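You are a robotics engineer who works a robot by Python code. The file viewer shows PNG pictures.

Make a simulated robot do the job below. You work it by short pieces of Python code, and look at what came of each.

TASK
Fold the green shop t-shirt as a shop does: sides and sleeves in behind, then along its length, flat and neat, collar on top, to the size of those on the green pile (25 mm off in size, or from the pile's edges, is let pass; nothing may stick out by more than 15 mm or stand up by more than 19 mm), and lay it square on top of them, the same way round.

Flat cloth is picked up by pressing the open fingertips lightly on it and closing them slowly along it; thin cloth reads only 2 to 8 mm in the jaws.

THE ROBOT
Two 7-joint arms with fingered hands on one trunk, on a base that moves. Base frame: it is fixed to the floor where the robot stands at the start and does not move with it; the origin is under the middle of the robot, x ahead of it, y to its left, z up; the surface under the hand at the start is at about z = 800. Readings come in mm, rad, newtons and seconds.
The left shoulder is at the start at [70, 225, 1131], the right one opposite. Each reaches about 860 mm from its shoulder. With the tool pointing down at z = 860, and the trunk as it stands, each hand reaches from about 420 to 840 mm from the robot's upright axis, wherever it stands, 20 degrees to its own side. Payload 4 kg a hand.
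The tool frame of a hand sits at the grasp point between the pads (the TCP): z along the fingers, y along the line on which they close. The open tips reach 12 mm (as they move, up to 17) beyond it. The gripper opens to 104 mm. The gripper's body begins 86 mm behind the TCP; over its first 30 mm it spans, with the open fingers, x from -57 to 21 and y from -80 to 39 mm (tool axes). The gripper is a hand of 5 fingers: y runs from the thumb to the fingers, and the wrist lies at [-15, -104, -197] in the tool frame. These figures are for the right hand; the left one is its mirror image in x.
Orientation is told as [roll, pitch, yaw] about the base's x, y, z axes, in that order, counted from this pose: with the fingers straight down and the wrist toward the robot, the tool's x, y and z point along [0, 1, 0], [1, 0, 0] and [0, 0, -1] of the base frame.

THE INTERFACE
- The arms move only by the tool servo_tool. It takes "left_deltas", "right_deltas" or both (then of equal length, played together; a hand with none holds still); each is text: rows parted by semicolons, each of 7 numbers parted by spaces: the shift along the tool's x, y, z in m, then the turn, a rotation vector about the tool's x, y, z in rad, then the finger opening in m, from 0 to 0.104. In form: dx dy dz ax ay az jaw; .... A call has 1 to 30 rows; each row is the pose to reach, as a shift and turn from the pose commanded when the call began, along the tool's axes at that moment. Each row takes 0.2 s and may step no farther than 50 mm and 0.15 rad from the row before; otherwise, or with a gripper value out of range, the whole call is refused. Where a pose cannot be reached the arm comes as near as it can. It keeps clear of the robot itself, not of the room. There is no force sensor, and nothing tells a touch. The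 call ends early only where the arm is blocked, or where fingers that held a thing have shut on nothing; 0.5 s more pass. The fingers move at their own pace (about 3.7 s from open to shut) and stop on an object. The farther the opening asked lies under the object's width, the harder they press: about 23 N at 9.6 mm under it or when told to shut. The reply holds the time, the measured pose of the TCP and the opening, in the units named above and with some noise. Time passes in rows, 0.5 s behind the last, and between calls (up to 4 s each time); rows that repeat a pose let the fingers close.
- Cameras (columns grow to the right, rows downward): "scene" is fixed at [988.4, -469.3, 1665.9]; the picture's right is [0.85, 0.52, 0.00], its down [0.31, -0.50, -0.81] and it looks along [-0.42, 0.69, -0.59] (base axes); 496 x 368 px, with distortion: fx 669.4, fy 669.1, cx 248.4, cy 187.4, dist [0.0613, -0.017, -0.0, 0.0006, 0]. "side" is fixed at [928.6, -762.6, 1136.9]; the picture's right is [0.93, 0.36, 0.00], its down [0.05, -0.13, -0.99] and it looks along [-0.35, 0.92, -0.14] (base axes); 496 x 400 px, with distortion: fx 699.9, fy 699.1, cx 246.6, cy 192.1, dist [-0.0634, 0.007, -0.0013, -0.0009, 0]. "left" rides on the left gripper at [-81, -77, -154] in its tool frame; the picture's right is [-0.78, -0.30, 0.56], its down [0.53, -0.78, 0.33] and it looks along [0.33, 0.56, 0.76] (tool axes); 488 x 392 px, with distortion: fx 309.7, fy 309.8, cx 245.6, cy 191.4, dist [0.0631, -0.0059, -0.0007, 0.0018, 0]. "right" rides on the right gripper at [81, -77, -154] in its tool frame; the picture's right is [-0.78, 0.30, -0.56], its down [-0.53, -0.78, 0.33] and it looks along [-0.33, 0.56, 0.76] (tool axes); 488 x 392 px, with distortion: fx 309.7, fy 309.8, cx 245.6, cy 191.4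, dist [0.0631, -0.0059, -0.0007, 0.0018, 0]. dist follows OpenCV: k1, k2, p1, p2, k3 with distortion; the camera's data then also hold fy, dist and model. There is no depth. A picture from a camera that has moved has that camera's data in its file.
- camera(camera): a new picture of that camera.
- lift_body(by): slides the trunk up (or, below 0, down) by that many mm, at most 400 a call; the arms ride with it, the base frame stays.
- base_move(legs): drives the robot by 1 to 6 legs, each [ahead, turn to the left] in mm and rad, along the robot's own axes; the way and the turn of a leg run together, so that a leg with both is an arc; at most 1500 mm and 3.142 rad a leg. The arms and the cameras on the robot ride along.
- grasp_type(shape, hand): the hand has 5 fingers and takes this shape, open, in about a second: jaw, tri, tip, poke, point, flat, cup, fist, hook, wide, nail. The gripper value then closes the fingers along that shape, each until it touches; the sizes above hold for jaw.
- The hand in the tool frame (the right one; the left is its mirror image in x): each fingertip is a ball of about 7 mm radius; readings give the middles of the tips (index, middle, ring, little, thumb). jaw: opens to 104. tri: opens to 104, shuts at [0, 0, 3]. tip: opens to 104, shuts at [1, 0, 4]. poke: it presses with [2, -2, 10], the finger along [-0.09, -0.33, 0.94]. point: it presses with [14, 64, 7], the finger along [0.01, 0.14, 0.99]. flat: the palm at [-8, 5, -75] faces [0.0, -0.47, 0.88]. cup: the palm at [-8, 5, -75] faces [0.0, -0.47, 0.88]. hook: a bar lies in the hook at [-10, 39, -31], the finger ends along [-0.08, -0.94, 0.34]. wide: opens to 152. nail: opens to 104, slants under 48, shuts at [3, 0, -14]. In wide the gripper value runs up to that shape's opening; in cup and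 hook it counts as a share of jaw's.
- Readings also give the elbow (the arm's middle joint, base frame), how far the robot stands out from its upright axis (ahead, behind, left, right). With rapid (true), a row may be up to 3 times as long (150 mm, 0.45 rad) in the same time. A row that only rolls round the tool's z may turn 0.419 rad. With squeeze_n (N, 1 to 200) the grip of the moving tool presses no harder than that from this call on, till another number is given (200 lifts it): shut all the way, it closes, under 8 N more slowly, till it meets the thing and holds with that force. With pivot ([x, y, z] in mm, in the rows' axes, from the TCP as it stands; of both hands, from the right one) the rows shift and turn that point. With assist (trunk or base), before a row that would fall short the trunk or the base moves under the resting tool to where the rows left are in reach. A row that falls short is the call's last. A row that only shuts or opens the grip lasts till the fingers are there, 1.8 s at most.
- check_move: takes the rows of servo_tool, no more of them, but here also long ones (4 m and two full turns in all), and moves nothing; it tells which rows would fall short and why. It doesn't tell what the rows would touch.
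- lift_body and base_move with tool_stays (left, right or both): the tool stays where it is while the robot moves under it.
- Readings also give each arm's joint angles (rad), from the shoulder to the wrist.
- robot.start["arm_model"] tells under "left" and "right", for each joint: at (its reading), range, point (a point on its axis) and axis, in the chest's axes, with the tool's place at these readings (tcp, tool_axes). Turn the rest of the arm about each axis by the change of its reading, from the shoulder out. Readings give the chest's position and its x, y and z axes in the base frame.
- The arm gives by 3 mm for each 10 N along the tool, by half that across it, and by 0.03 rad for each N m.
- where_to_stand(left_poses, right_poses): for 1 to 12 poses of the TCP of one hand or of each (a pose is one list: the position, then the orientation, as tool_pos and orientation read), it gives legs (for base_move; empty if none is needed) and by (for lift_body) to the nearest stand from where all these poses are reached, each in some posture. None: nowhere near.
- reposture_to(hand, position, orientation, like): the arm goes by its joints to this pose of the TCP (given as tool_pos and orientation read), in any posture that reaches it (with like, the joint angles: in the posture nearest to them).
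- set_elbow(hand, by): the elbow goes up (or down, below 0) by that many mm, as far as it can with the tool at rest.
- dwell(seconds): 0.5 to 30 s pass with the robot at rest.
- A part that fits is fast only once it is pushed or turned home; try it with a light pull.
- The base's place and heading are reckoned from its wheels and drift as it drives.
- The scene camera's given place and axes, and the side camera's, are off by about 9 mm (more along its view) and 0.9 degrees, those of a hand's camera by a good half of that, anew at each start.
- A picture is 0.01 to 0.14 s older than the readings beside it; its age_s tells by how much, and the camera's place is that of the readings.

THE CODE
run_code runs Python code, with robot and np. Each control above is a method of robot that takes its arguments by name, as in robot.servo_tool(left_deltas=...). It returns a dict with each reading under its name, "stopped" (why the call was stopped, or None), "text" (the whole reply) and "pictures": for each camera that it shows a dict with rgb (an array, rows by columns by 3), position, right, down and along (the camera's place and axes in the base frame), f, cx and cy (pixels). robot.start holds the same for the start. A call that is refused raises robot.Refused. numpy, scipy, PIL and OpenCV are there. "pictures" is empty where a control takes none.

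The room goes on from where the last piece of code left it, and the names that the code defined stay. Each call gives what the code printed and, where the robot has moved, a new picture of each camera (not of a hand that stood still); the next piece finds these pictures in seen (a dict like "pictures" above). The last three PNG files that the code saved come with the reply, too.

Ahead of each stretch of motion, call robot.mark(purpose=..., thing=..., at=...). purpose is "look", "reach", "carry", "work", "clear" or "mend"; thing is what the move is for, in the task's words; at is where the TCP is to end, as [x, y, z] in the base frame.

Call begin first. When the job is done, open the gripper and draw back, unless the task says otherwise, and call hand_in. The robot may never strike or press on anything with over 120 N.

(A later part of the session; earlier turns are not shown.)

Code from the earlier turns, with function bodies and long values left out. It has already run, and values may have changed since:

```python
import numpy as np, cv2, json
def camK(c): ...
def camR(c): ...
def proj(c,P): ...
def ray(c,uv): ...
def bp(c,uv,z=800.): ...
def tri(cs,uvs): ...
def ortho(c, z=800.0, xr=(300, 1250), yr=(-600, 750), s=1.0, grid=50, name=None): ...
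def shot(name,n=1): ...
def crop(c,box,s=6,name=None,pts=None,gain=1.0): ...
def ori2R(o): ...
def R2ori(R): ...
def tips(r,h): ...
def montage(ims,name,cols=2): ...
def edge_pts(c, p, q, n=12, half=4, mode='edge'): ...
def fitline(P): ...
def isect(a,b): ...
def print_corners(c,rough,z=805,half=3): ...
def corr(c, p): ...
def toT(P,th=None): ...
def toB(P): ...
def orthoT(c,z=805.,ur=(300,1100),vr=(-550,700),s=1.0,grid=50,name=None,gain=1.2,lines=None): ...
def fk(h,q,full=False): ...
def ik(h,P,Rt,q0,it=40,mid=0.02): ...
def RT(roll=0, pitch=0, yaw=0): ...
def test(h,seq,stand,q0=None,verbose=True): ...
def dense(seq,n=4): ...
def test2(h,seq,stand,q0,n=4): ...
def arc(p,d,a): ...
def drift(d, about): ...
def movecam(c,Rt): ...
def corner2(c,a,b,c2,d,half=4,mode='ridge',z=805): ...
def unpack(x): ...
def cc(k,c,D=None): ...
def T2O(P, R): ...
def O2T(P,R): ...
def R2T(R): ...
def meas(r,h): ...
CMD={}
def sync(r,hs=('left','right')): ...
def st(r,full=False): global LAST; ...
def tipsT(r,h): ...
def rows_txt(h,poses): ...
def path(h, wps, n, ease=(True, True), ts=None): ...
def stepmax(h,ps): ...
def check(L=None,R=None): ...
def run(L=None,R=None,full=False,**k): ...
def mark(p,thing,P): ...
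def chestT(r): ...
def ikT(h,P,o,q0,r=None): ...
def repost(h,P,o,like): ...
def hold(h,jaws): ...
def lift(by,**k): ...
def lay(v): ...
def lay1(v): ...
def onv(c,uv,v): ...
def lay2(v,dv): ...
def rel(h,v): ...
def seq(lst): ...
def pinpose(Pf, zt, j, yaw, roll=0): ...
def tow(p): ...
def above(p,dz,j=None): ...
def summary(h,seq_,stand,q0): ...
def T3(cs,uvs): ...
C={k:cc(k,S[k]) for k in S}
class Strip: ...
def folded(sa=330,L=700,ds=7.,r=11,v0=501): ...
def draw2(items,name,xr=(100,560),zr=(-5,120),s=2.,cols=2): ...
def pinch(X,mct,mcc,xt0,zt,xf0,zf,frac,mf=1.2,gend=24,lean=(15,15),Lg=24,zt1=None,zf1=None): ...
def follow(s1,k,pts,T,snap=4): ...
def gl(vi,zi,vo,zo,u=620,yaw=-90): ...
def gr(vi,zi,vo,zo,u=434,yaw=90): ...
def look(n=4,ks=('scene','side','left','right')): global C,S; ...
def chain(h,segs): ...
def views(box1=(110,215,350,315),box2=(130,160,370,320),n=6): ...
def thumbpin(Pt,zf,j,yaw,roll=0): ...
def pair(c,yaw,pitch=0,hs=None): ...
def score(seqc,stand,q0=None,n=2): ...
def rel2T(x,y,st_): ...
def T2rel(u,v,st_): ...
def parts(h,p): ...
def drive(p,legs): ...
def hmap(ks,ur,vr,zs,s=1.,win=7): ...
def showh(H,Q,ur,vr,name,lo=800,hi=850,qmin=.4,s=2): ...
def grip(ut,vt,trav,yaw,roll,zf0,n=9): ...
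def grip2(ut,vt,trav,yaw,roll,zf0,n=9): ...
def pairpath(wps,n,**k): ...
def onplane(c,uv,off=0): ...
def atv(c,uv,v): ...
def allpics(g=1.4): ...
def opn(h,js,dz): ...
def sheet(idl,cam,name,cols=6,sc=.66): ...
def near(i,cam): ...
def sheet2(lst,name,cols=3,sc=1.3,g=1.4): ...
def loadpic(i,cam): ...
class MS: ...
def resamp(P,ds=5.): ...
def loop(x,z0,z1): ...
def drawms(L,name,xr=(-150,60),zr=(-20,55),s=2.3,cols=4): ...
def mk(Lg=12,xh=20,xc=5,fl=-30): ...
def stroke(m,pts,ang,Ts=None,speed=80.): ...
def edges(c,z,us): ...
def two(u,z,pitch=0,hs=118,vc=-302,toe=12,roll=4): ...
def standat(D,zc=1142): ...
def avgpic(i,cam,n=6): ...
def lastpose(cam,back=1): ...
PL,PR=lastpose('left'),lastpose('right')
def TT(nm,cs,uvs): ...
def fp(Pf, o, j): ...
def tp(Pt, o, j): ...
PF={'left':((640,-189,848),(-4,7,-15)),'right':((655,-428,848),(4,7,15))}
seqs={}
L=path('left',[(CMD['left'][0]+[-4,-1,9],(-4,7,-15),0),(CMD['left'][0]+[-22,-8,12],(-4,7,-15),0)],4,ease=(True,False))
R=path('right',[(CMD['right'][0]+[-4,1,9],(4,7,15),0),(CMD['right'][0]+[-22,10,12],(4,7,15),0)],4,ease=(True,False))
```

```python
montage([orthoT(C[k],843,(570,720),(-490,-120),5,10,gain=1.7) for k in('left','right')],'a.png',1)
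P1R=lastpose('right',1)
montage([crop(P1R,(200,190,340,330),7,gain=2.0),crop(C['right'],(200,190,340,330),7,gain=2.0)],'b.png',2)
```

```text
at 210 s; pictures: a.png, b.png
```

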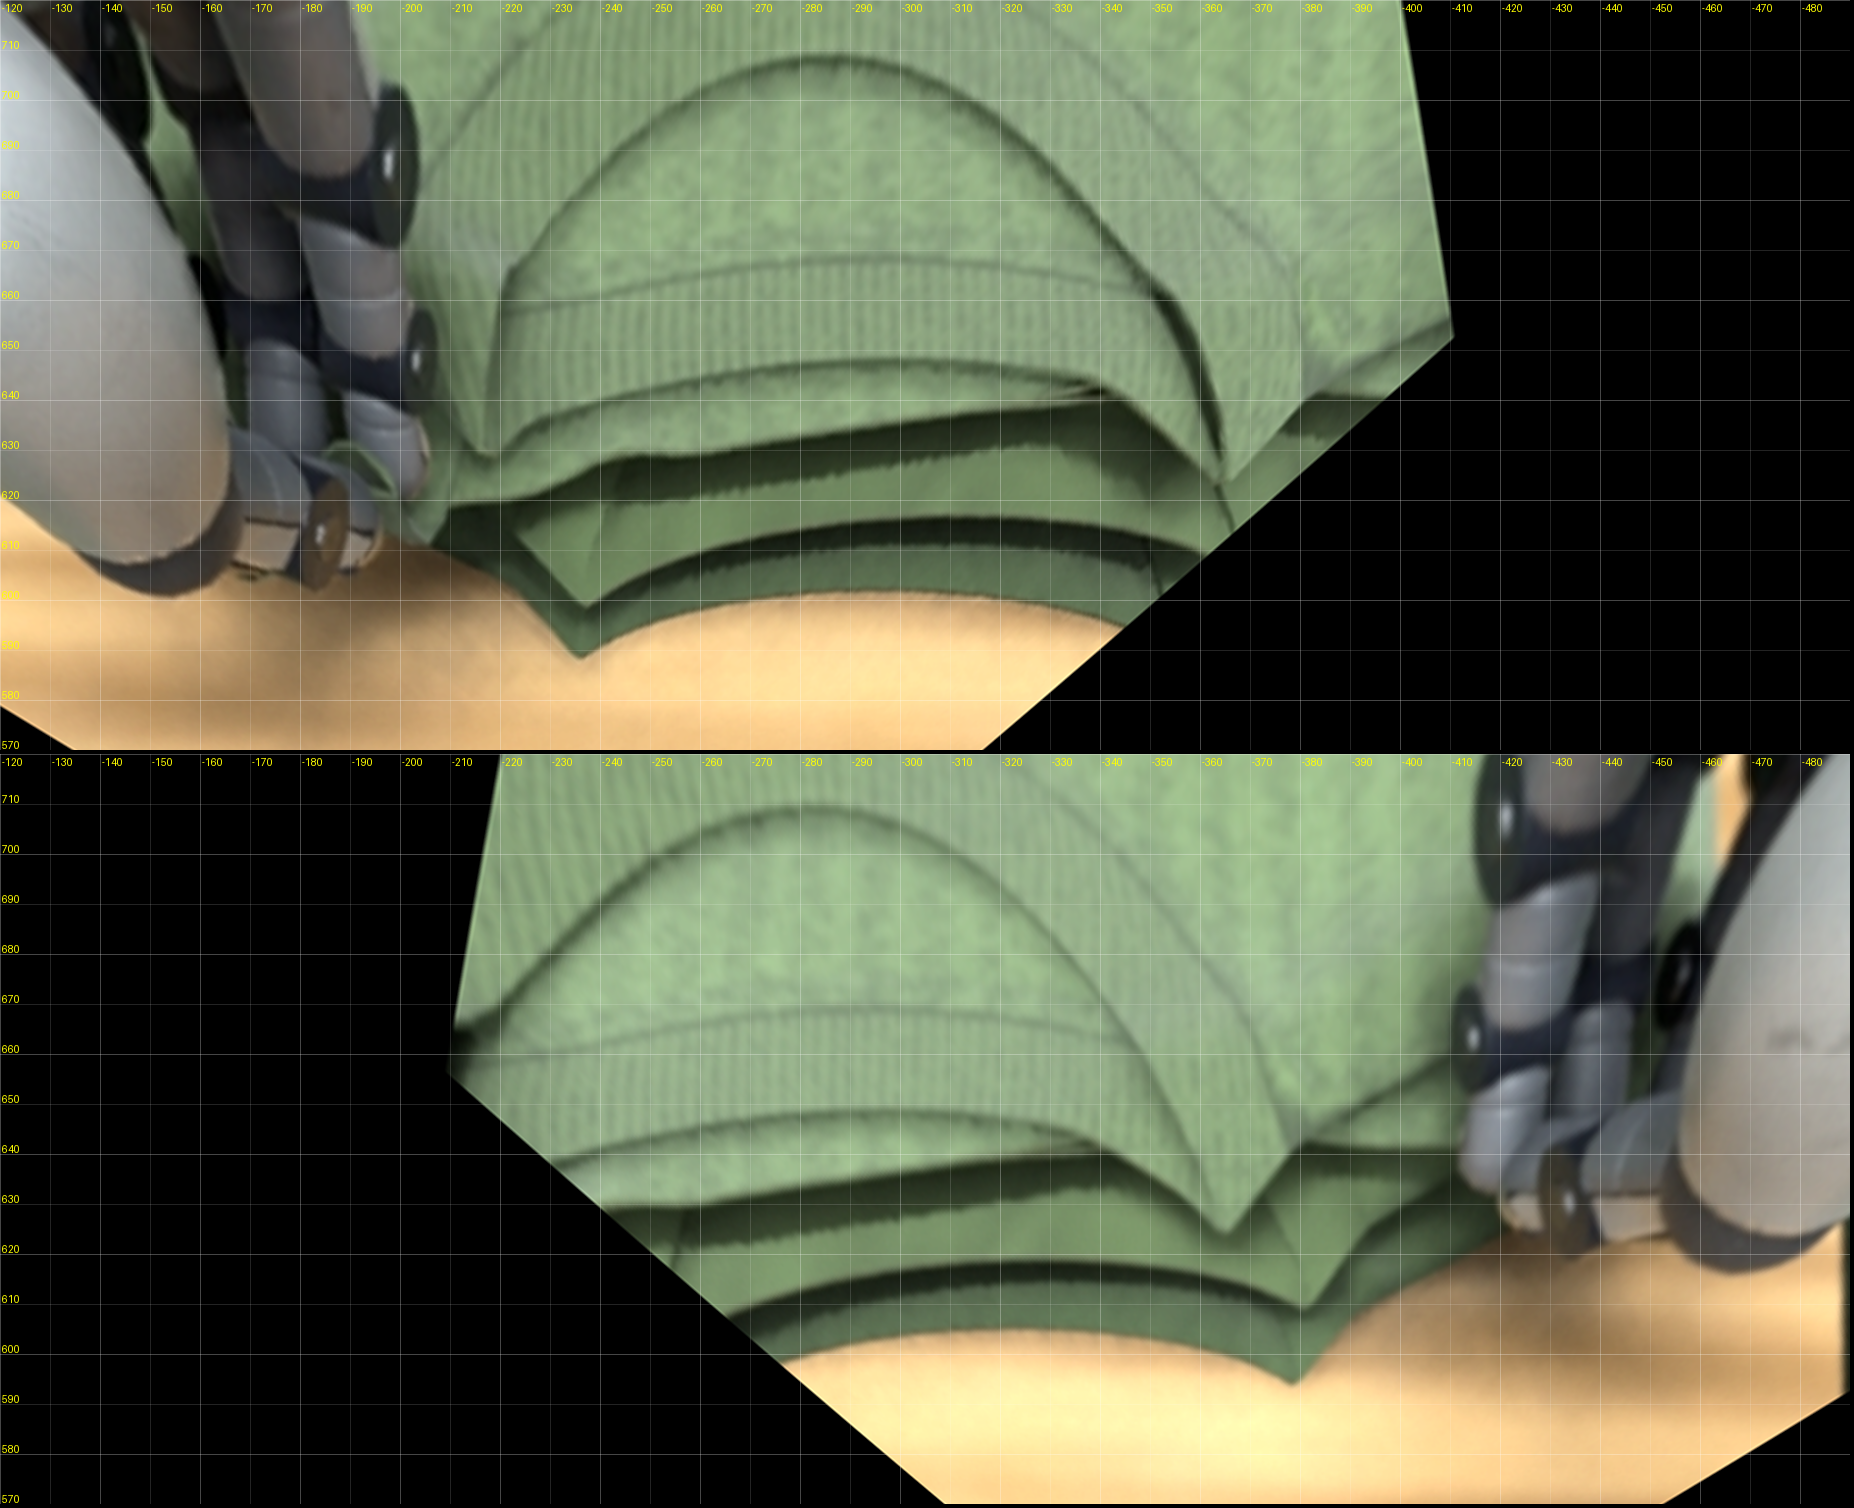

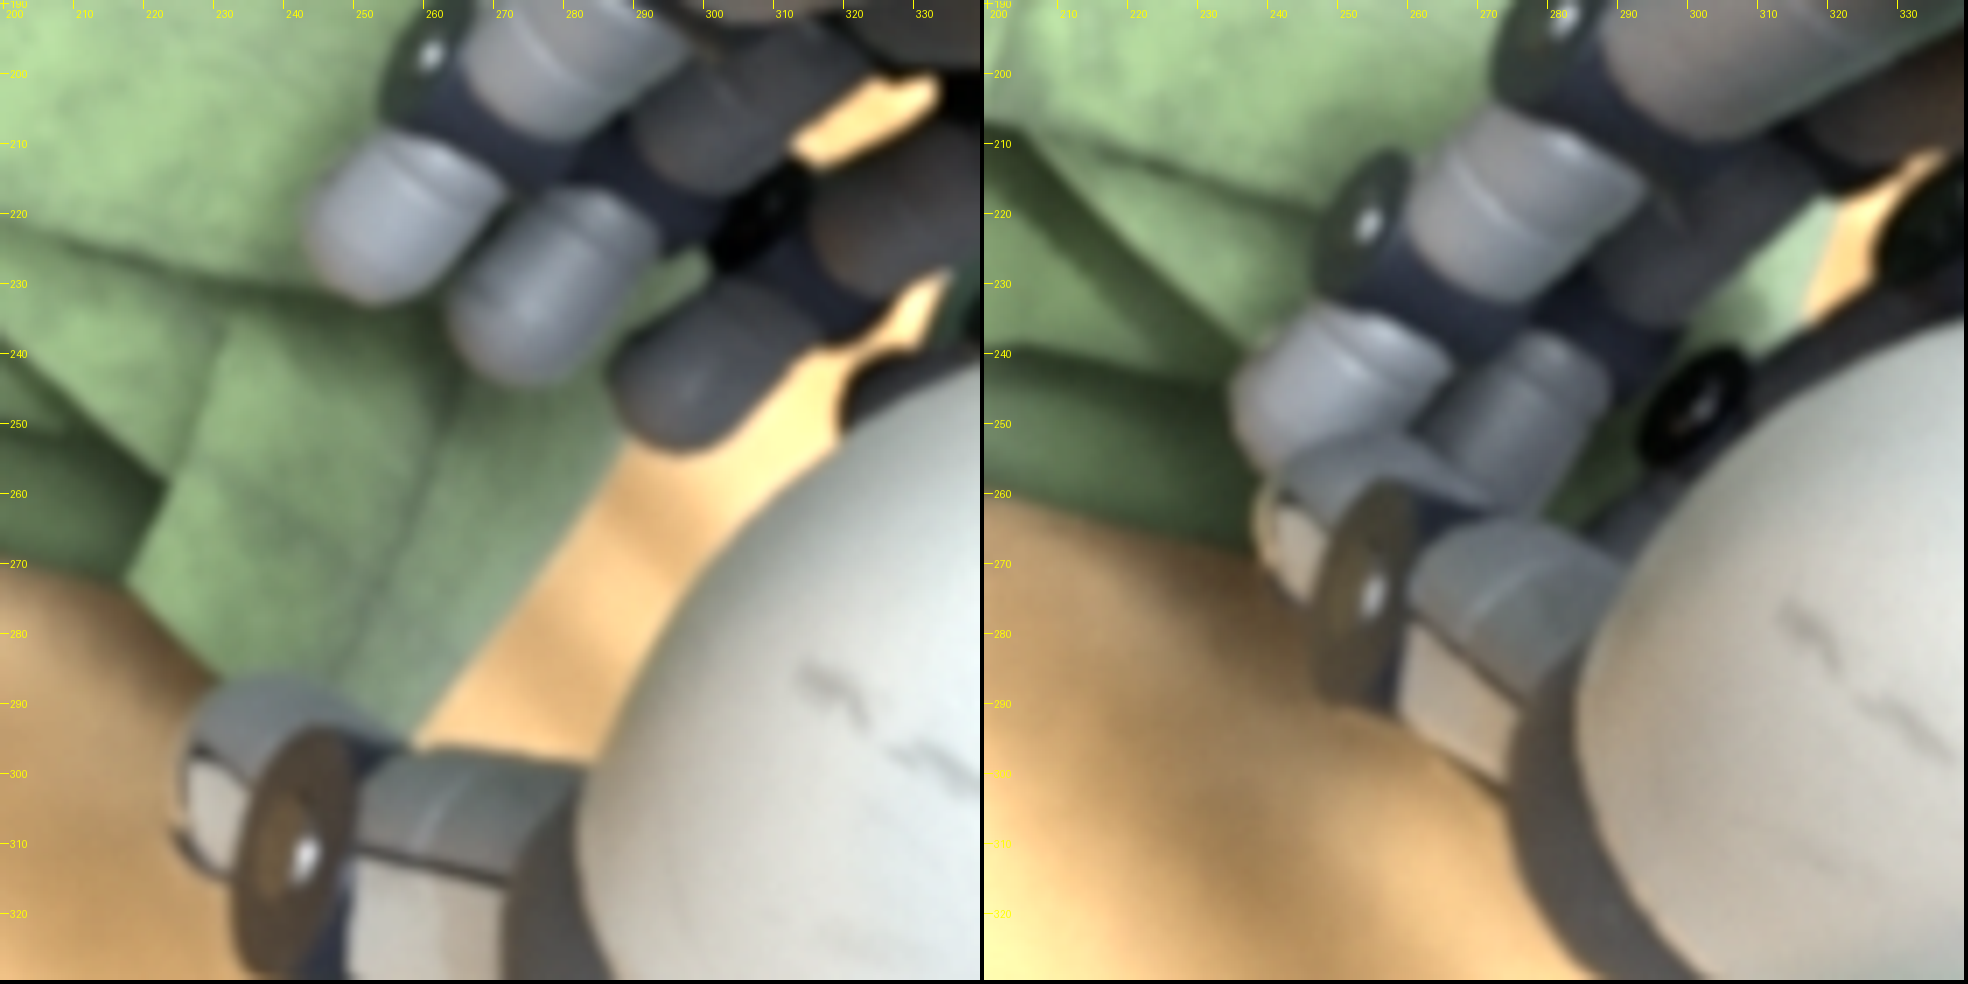

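```python
mark('mend','green t-shirt: take the right hem corner again',(660,-432,856))
p=fp((684,-428,876),(4,5,8),36)
R=path('right',[(p[0],(4,5,8),36)],7)
r=run(None,R,True)
look(4,('right','left'))
print(tipsT(r,'right').round())
montage([crop(C['right'],(100,130,358,340),5,gain=1.7),orthoT(C['right'],845,(590,720),(-490,-300),5,10,gain=1.7)],'a.png',1)
```

```text
t 212.1 stopped None chest [ -59.4 -168.  1141.9] hd -6.9
  left [ 608.8 -193.9  863.1] [ -4.    6.9 -15. ] gap 2.2 meas-cmd [0.4 0.2 0.1] q [ 1.46  0.46 -1.71  1.48  0.8  -0.92  1.22]
    tips [[-6.2, 9.4, 4.2], [10.9, 7.2, 1.9], [26.9, 3.1, -0.2], [42.7, 5.3, -12.6], [0.0, -3.8, 0.8]]
  right [ 658.8 -432.   877.8] [4. 5. 8.] gap 33.7 meas-cmd [ 0.2 -0.1 -0.2] q [ 1.26  0.5  -1.22  1.07  1.1  -0.88  0.32]
    tips [[6.5, 24.8, 3.5], [-10.7, 24.7, 4.0], [-27.3, 24.7, -0.2], [-42.8, 27.0, -11.9], [-0.3, -24.0, 2.5]]
[[ 683. -422.  877.]
 [ 685. -439.  875.]
 [ 687. -456.  878.]
 [ 691. -471.  889.]
 [ 635. -435.  873.]]
at 212 s; pictures: scene, right, side
```

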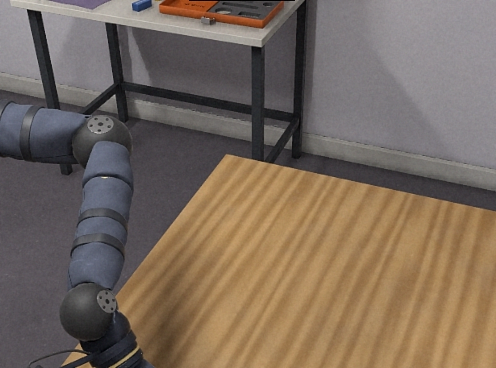

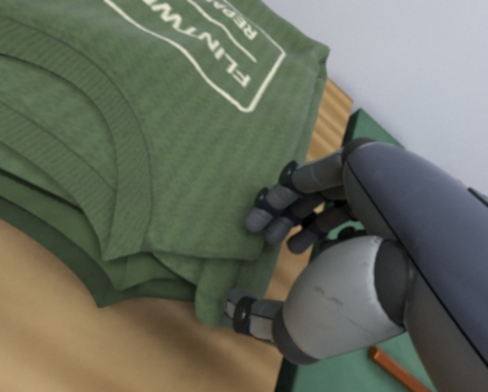

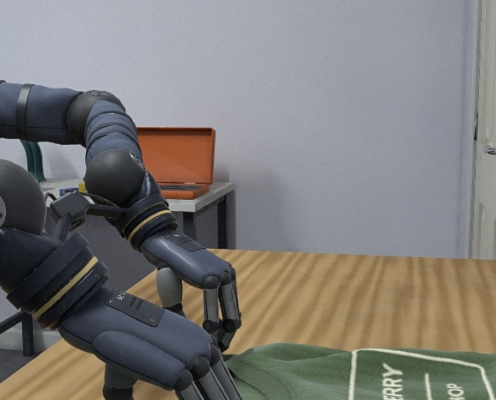

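```python
crop(C['right'],(100,180,358,345),6,'a.png',gain=1.7); orthoT(C['right'],845,(590,720),(-490,-300),6,10,'b.png',gain=1.7)
```

```text
at 212 s; pictures: a.png, b.png
```

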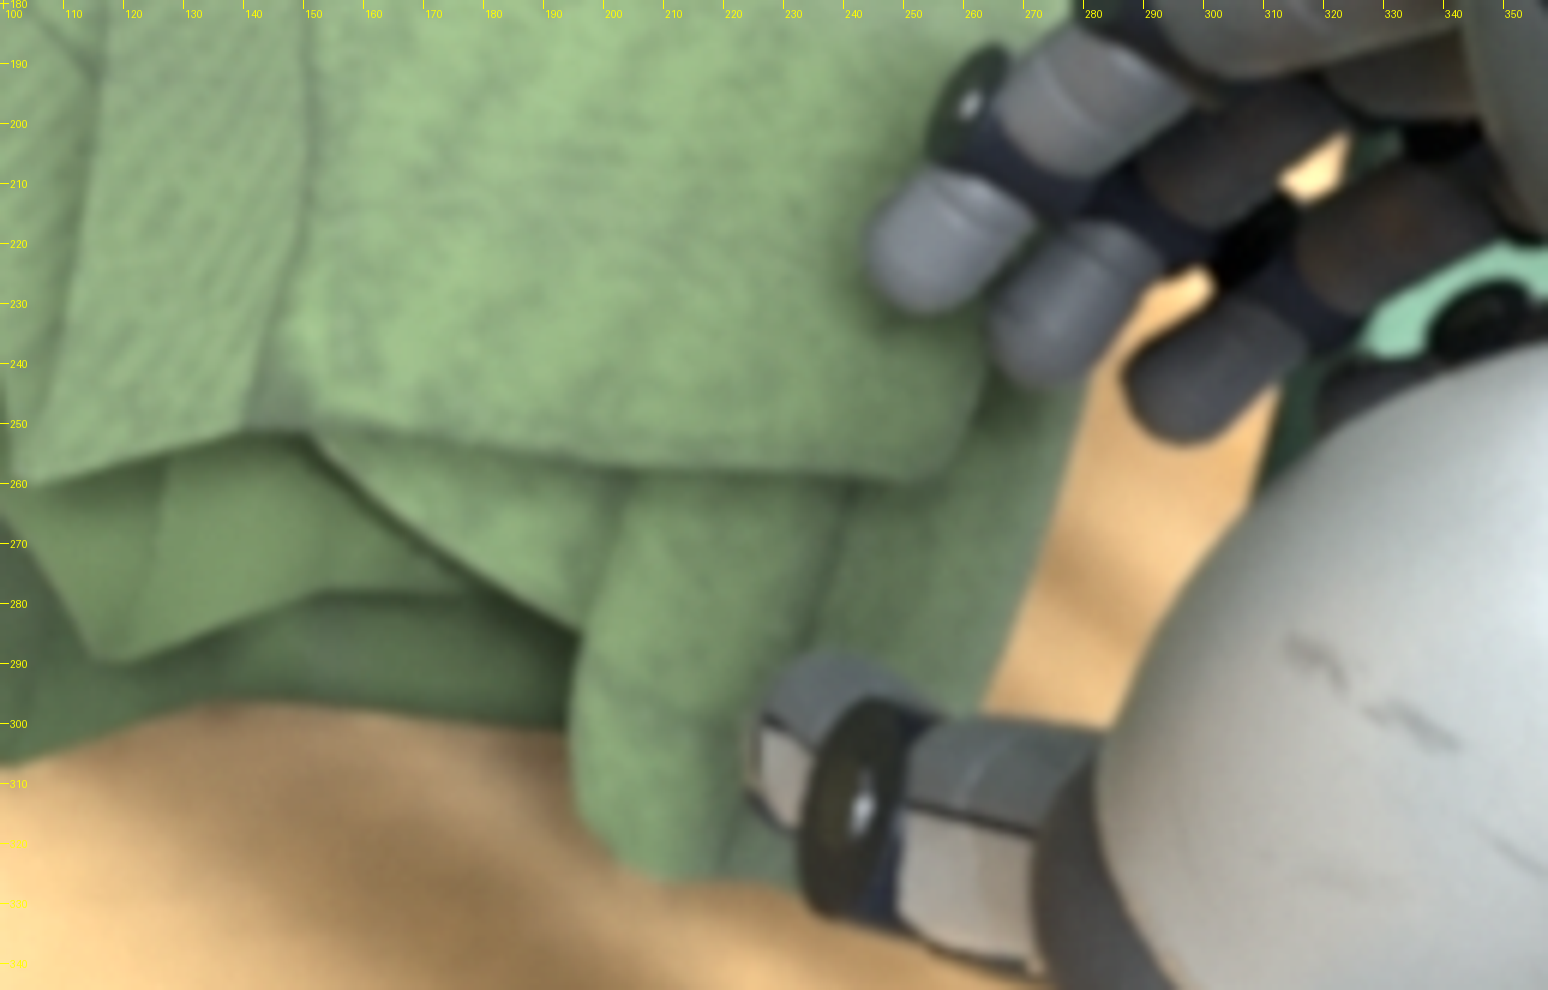

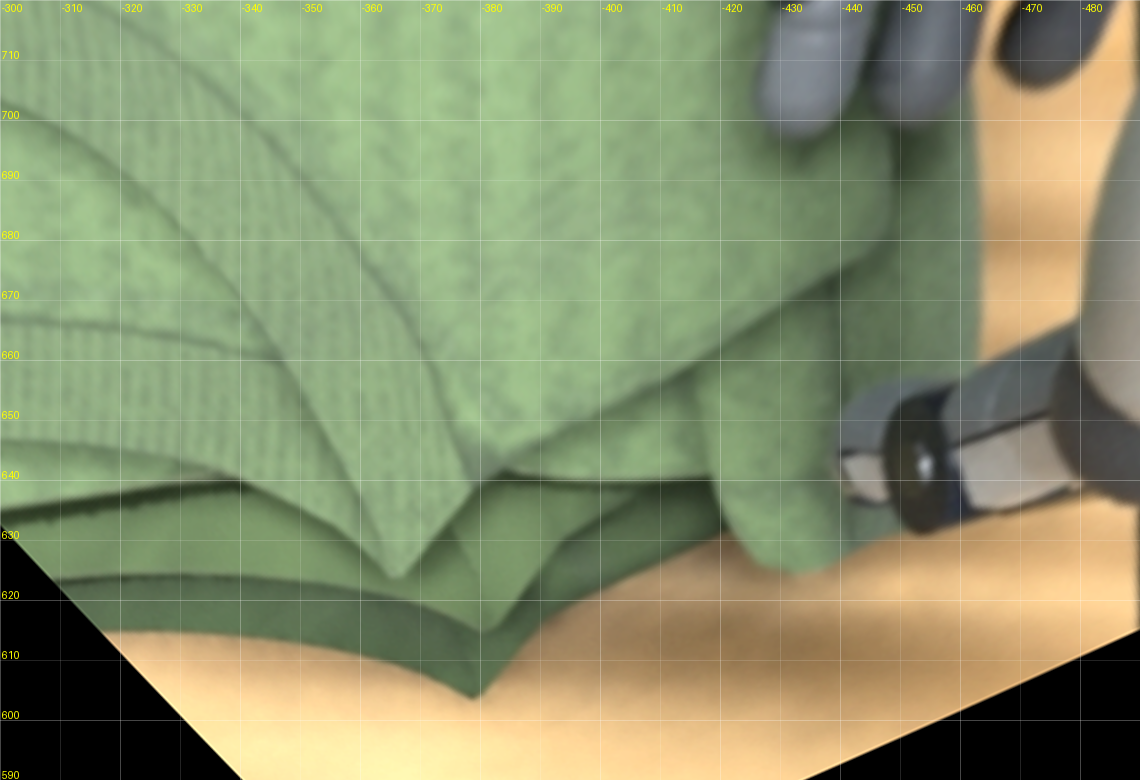

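```python
Pf=(681,-424,853.5)
p=pinpose(Pf,847.3,34,8,4)
R=path('right',[above(p,0)],4)+[pinpose(Pf,zt,j,8,4) for j,zt in ((29,847.3),(24,847.5),(19,848),(14,848.6),(9,849.6),(5,850.6))]
q=R[-1]; R+=[(q[0],q[1],0.)]*2
print([R2T(x[1]).round(1)[1] for x in R]); r=run(None,R,True)
look(4,('right',)); print(tipsT(r,'right').round())
crop(C['right'],(100,180,358,345),6,'a.png',gain=1.9)
```

```text
[np.float64(5.7), np.float64(7.1), np.float64(8.4), np.float64(9.1), np.float64(10.2), np.float64(11.2), np.float64(12.2), np.float64(13.8), np.float64(15.0), np.float64(15.9), np.float64(15.9), np.float64(15.9)]
t 215.3 stopped None chest [ -59.6 -168.  1141.9] hd -6.9
  left [ 608.6 -193.9  863.2] [ -4.    6.9 -15. ] gap 2.2 meas-cmd [0.2 0.2 0.2] q [ 1.46  0.46 -1.71  1.48  0.8  -0.92  1.22]
    tips [[-6.2, 9.4, 4.2], [10.9, 7.2, 1.9], [26.9, 3.1, -0.2], [42.7, 5.3, -12.6], [0.0, -3.8, 0.8]]
  right [ 670.6 -425.7  855.6] [ 4.1 15.8  8. ] gap 8.9 meas-cmd [-0.3  0.   0.7] q [ 1.16  0.53 -1.2   1.14  0.92 -0.65  0.43]
    tips [[6.3, 10.1, 3.9], [-10.6, 10.2, 3.0], [-26.6, 5.4, -0.4], [-42.7, 7.3, -12.1], [2.2, -2.9, -0.3]]
[[ 680. -418.  855.]
 [ 683. -434.  855.]
 [ 680. -451.  856.]
 [ 681. -468.  866.]
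 [ 667. -424.  855.]]
at 215 s; pictures: scene, right, side, a.png
```

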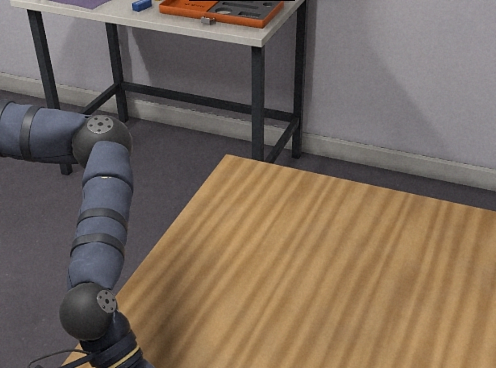

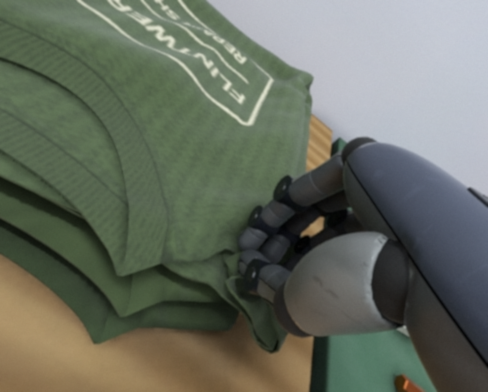

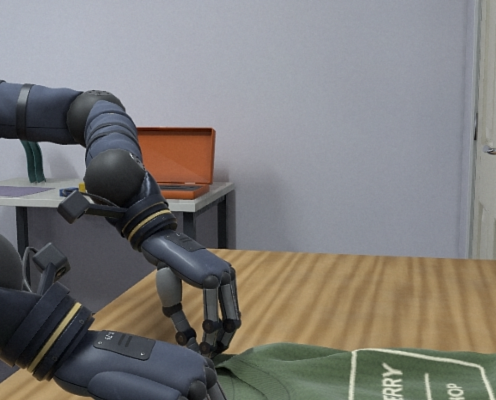

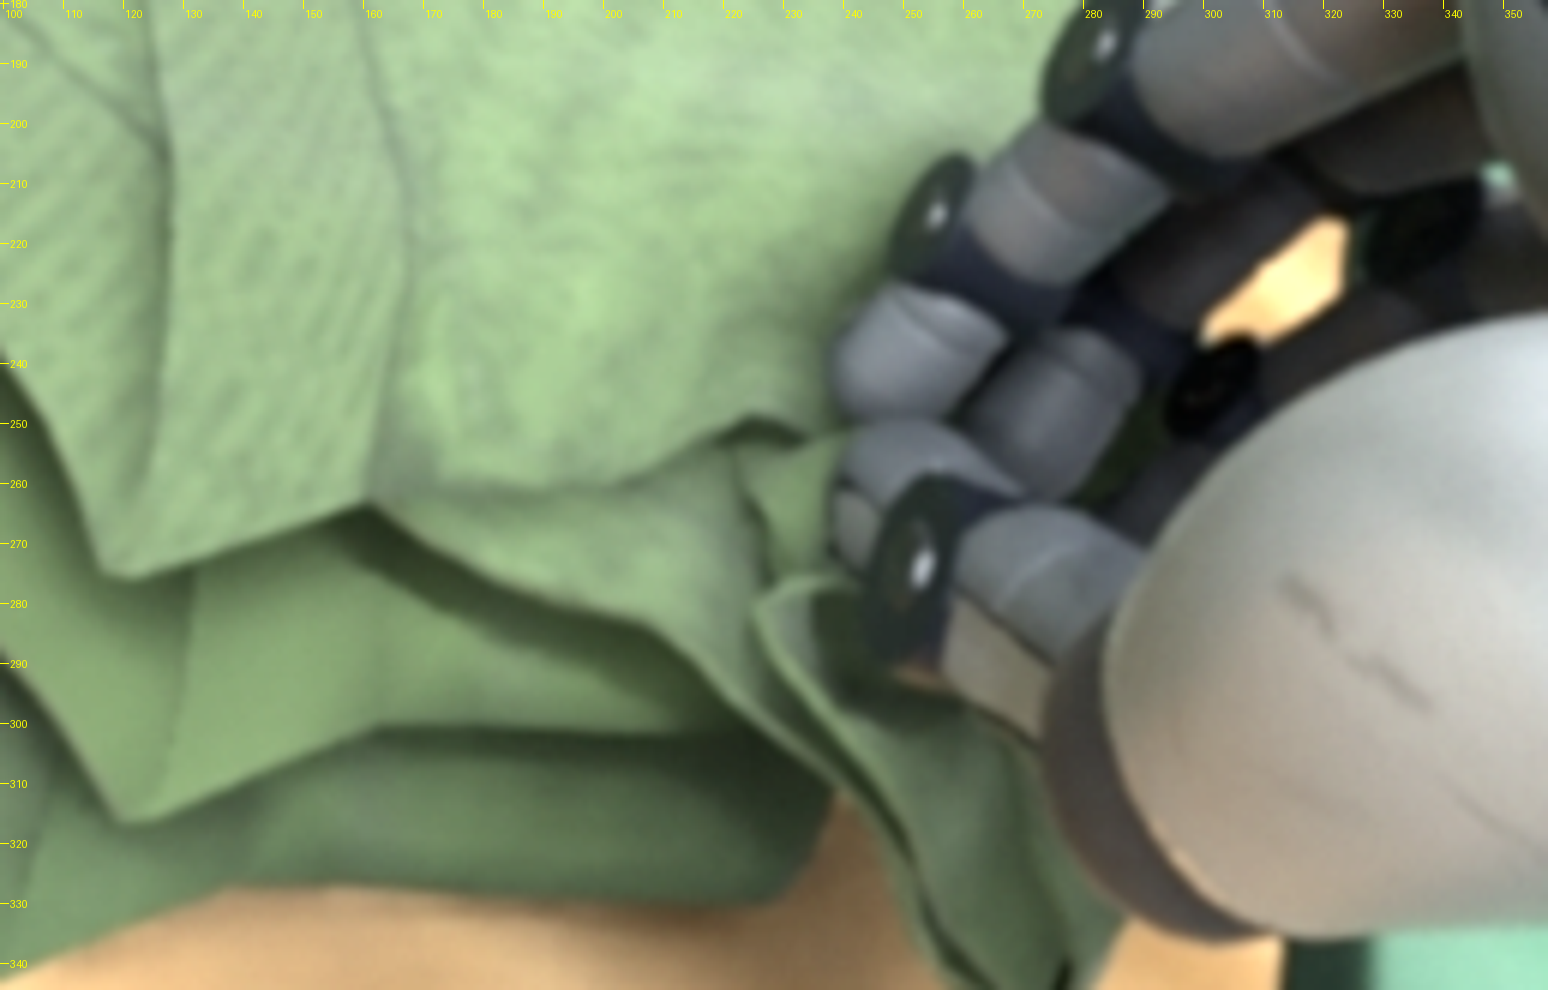

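```python
mark('mend','green t-shirt: draw it forward to open it',(340,-300,820))
P=CMD['right'][0]
R=path('right',[(P+[-4,0,7],(4,14,8),0),(P+[-26,3,10],(4,10,10),0)],4,ease=(True,False))
r=run(None,R,True)
look(4,('right','left')); print(tipsT(r,'right').round())
crop(C['right'],(100,180,358,345),6,'a.png',gain=1.9)
montage([orthoT(C[k],843,(570,720),(-490,-120),4,10,gain=1.7) for k in('left','right')],'b.png',1)
```

```text
t 216.7 stopped None chest [ -59.2 -168.  1142.2] hd -6.9
  left [ 609.  -193.9  862.8] [ -4.    6.8 -15. ] gap 2.2 meas-cmd [ 0.5  0.3 -0.2] q [ 1.46  0.46 -1.71  1.48  0.8  -0.92  1.22]
    tips [[-6.2, 9.4, 4.2], [10.9, 7.2, 1.9], [26.9, 3.1, -0.2], [42.7, 5.3, -12.6], [-0.5, -4.1, 2.3]]
  right [ 644.5 -422.7  864.4] [ 4.  10.  10.2] gap 5.2 meas-cmd [-0.3  0.  -0.5] q [ 1.2   0.58 -1.24  1.22  1.02 -0.78  0.4 ]
    tips [[6.3, 8.8, 4.1], [-11.0, 9.6, 4.1], [-27.4, 4.6, -0.6], [-43.2, 6.2, -11.6], [1.6, -3.8, -0.3]]
[[ 652. -415.  862.]
 [ 657. -431.  861.]
 [ 654. -449.  864.]
 [ 657. -465.  874.]
 [ 640. -422.  864.]]
at 217 s; pictures: scene, right, side, a.png, b.png
```

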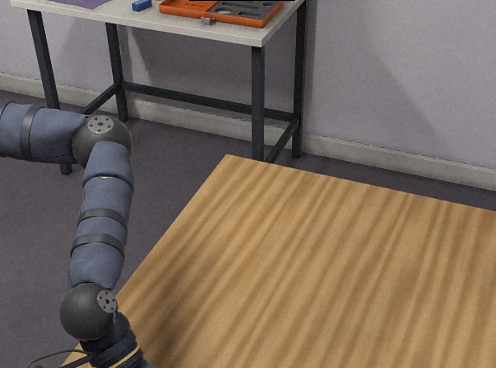

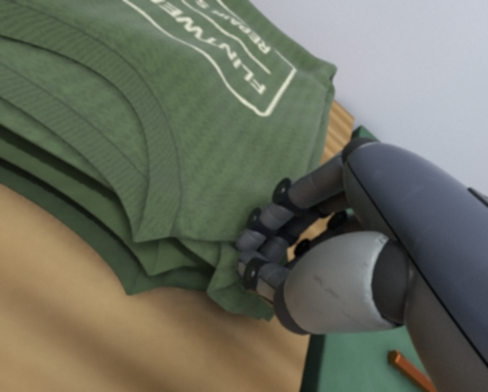

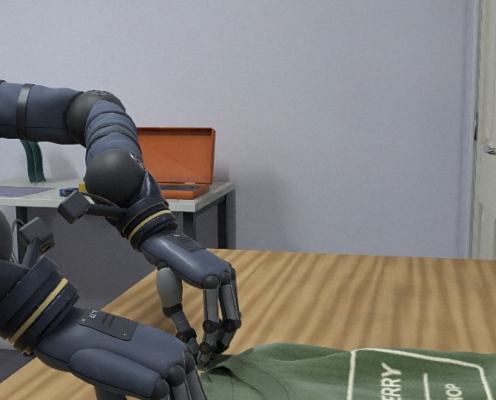

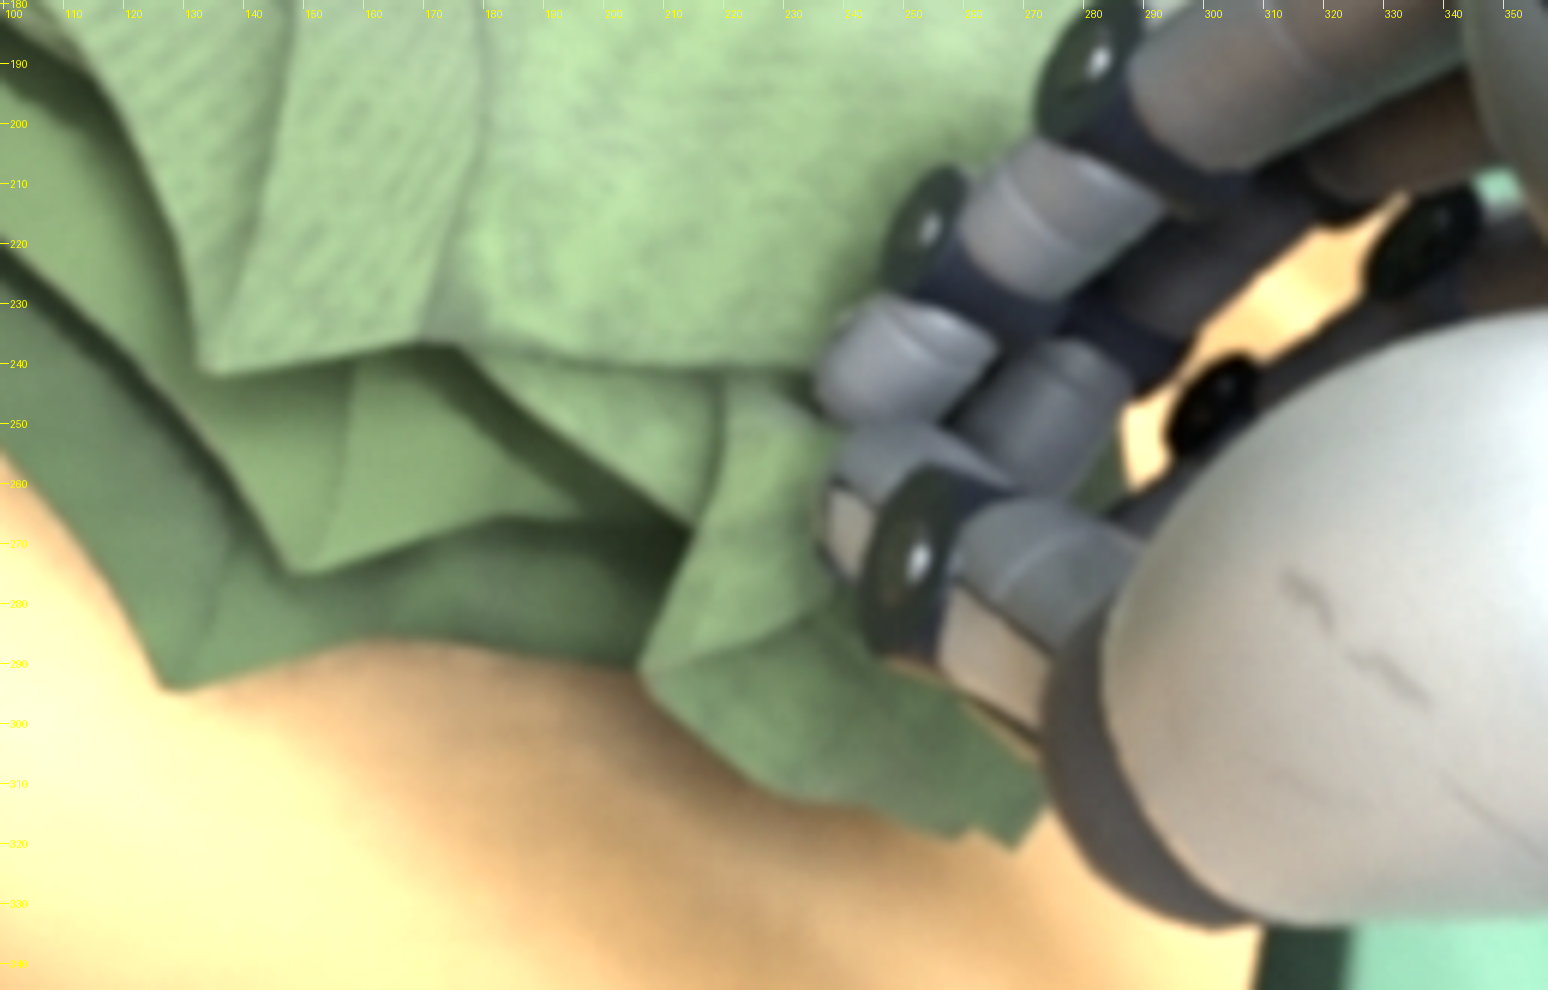

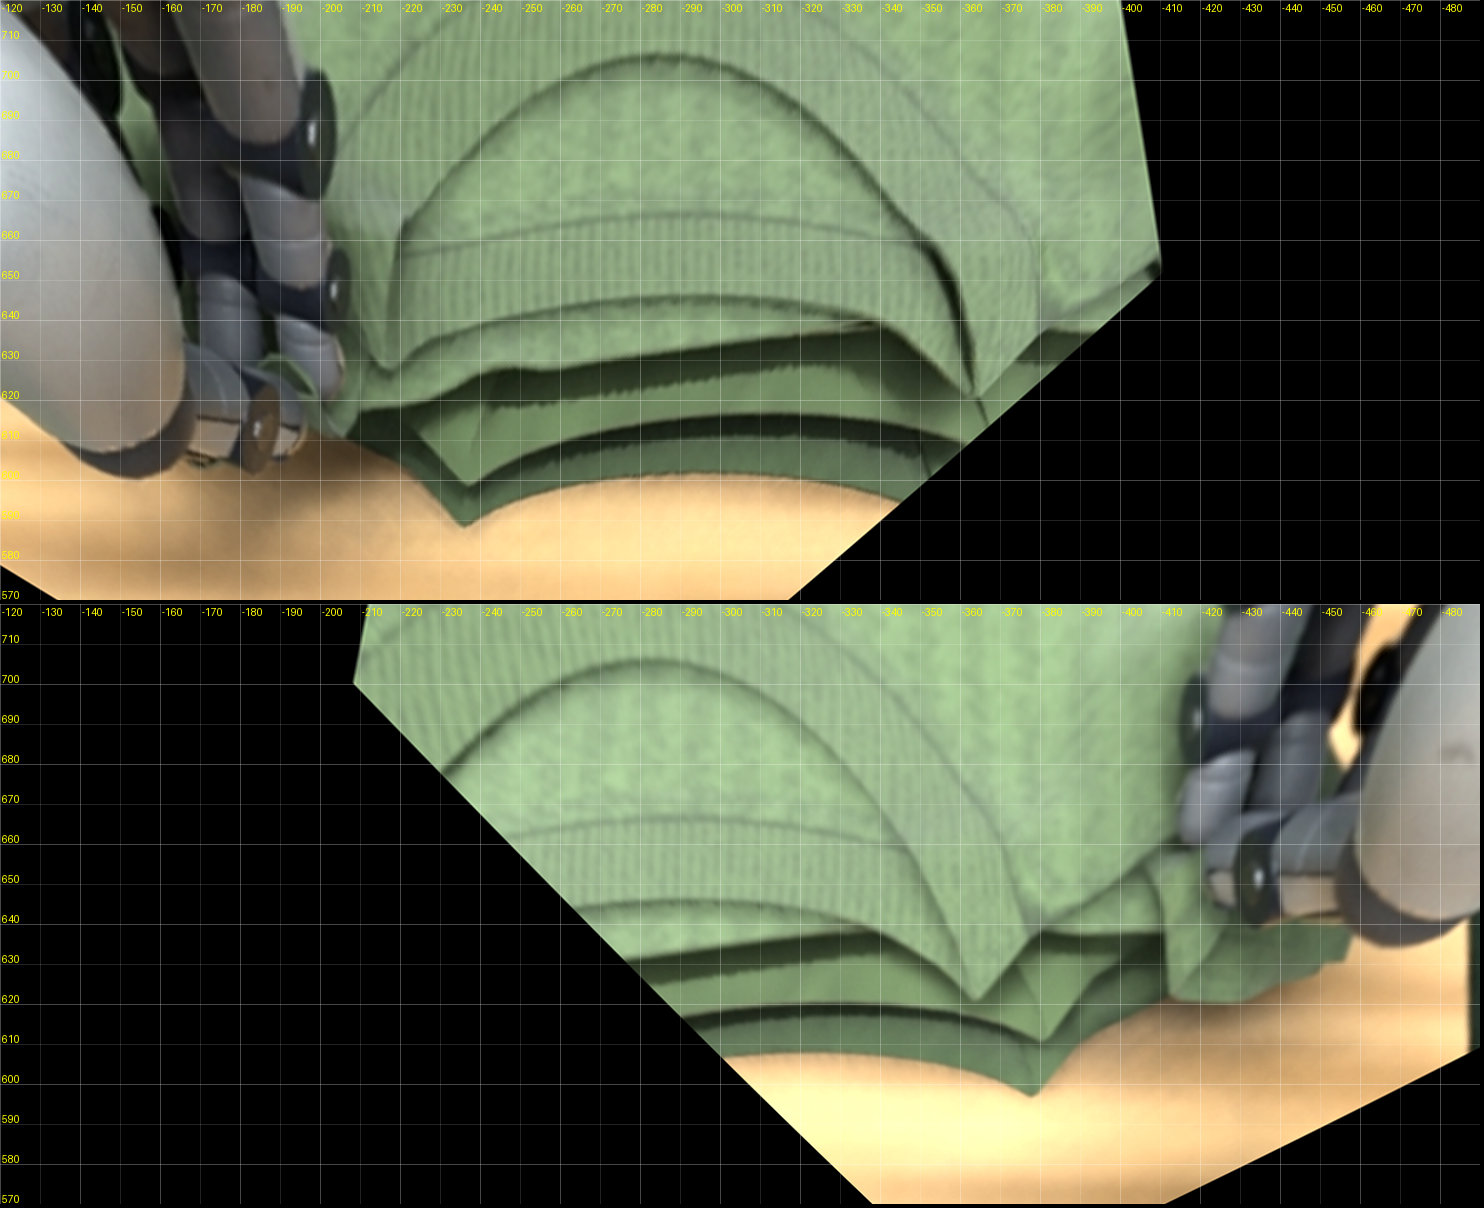

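```python
L=path('left',[(CMD['left'][0]+[-45,-8,-4],(-4,7,-15),0)],5,ease=(True,False))
R=path('right',[(CMD['right'][0]+[-52,4,-6],(4,8,12),0)],5,ease=(True,False))
r=run(L,R,True)
look(4)
montage([crop(C['left'],(100,30,488,350),3,gain=1.7),crop(C['right'],(0,30,388,350),3,gain=1.7)],'a.png',1)
montage([orthoT(C[k],843,(520,720),(-490,-120),4,10,gain=1.7) for k in('left','right')],'b.png',1)
```

```text
t 218.2 stopped None chest [ -59.3 -168.1 1144.4] hd -6.9
  left [ 563.8 -202.6  858.8] [ -4.    6.9 -15. ] gap 2.2 meas-cmd [ 0.3 -0.5 -0.2] q [ 1.44  0.49 -1.72  1.66  0.7  -1.02  1.35]
    tips [[-6.2, 9.4, 4.2], [10.9, 7.2, 1.9], [26.9, 3.1, -0.2], [42.7, 5.3, -12.6], [-0.5, -4.1, 2.3]]
  right [ 593.  -419.4  858.7] [ 3.9  8.1 11.8] gap 5.2 meas-cmd [ 0.2 -0.6 -0.2] q [ 1.15  0.7  -1.24  1.45  0.97 -0.83  0.5 ]
    tips [[6.3, 8.8, 4.1], [-11.0, 9.6, 4.1], [-26.9, 3.5, 0.0], [-43.2, 6.2, -11.6], [2.3, -3.5, -0.7]]
at 218 s; pictures: scene, right, left, side, a.png, b.png
```

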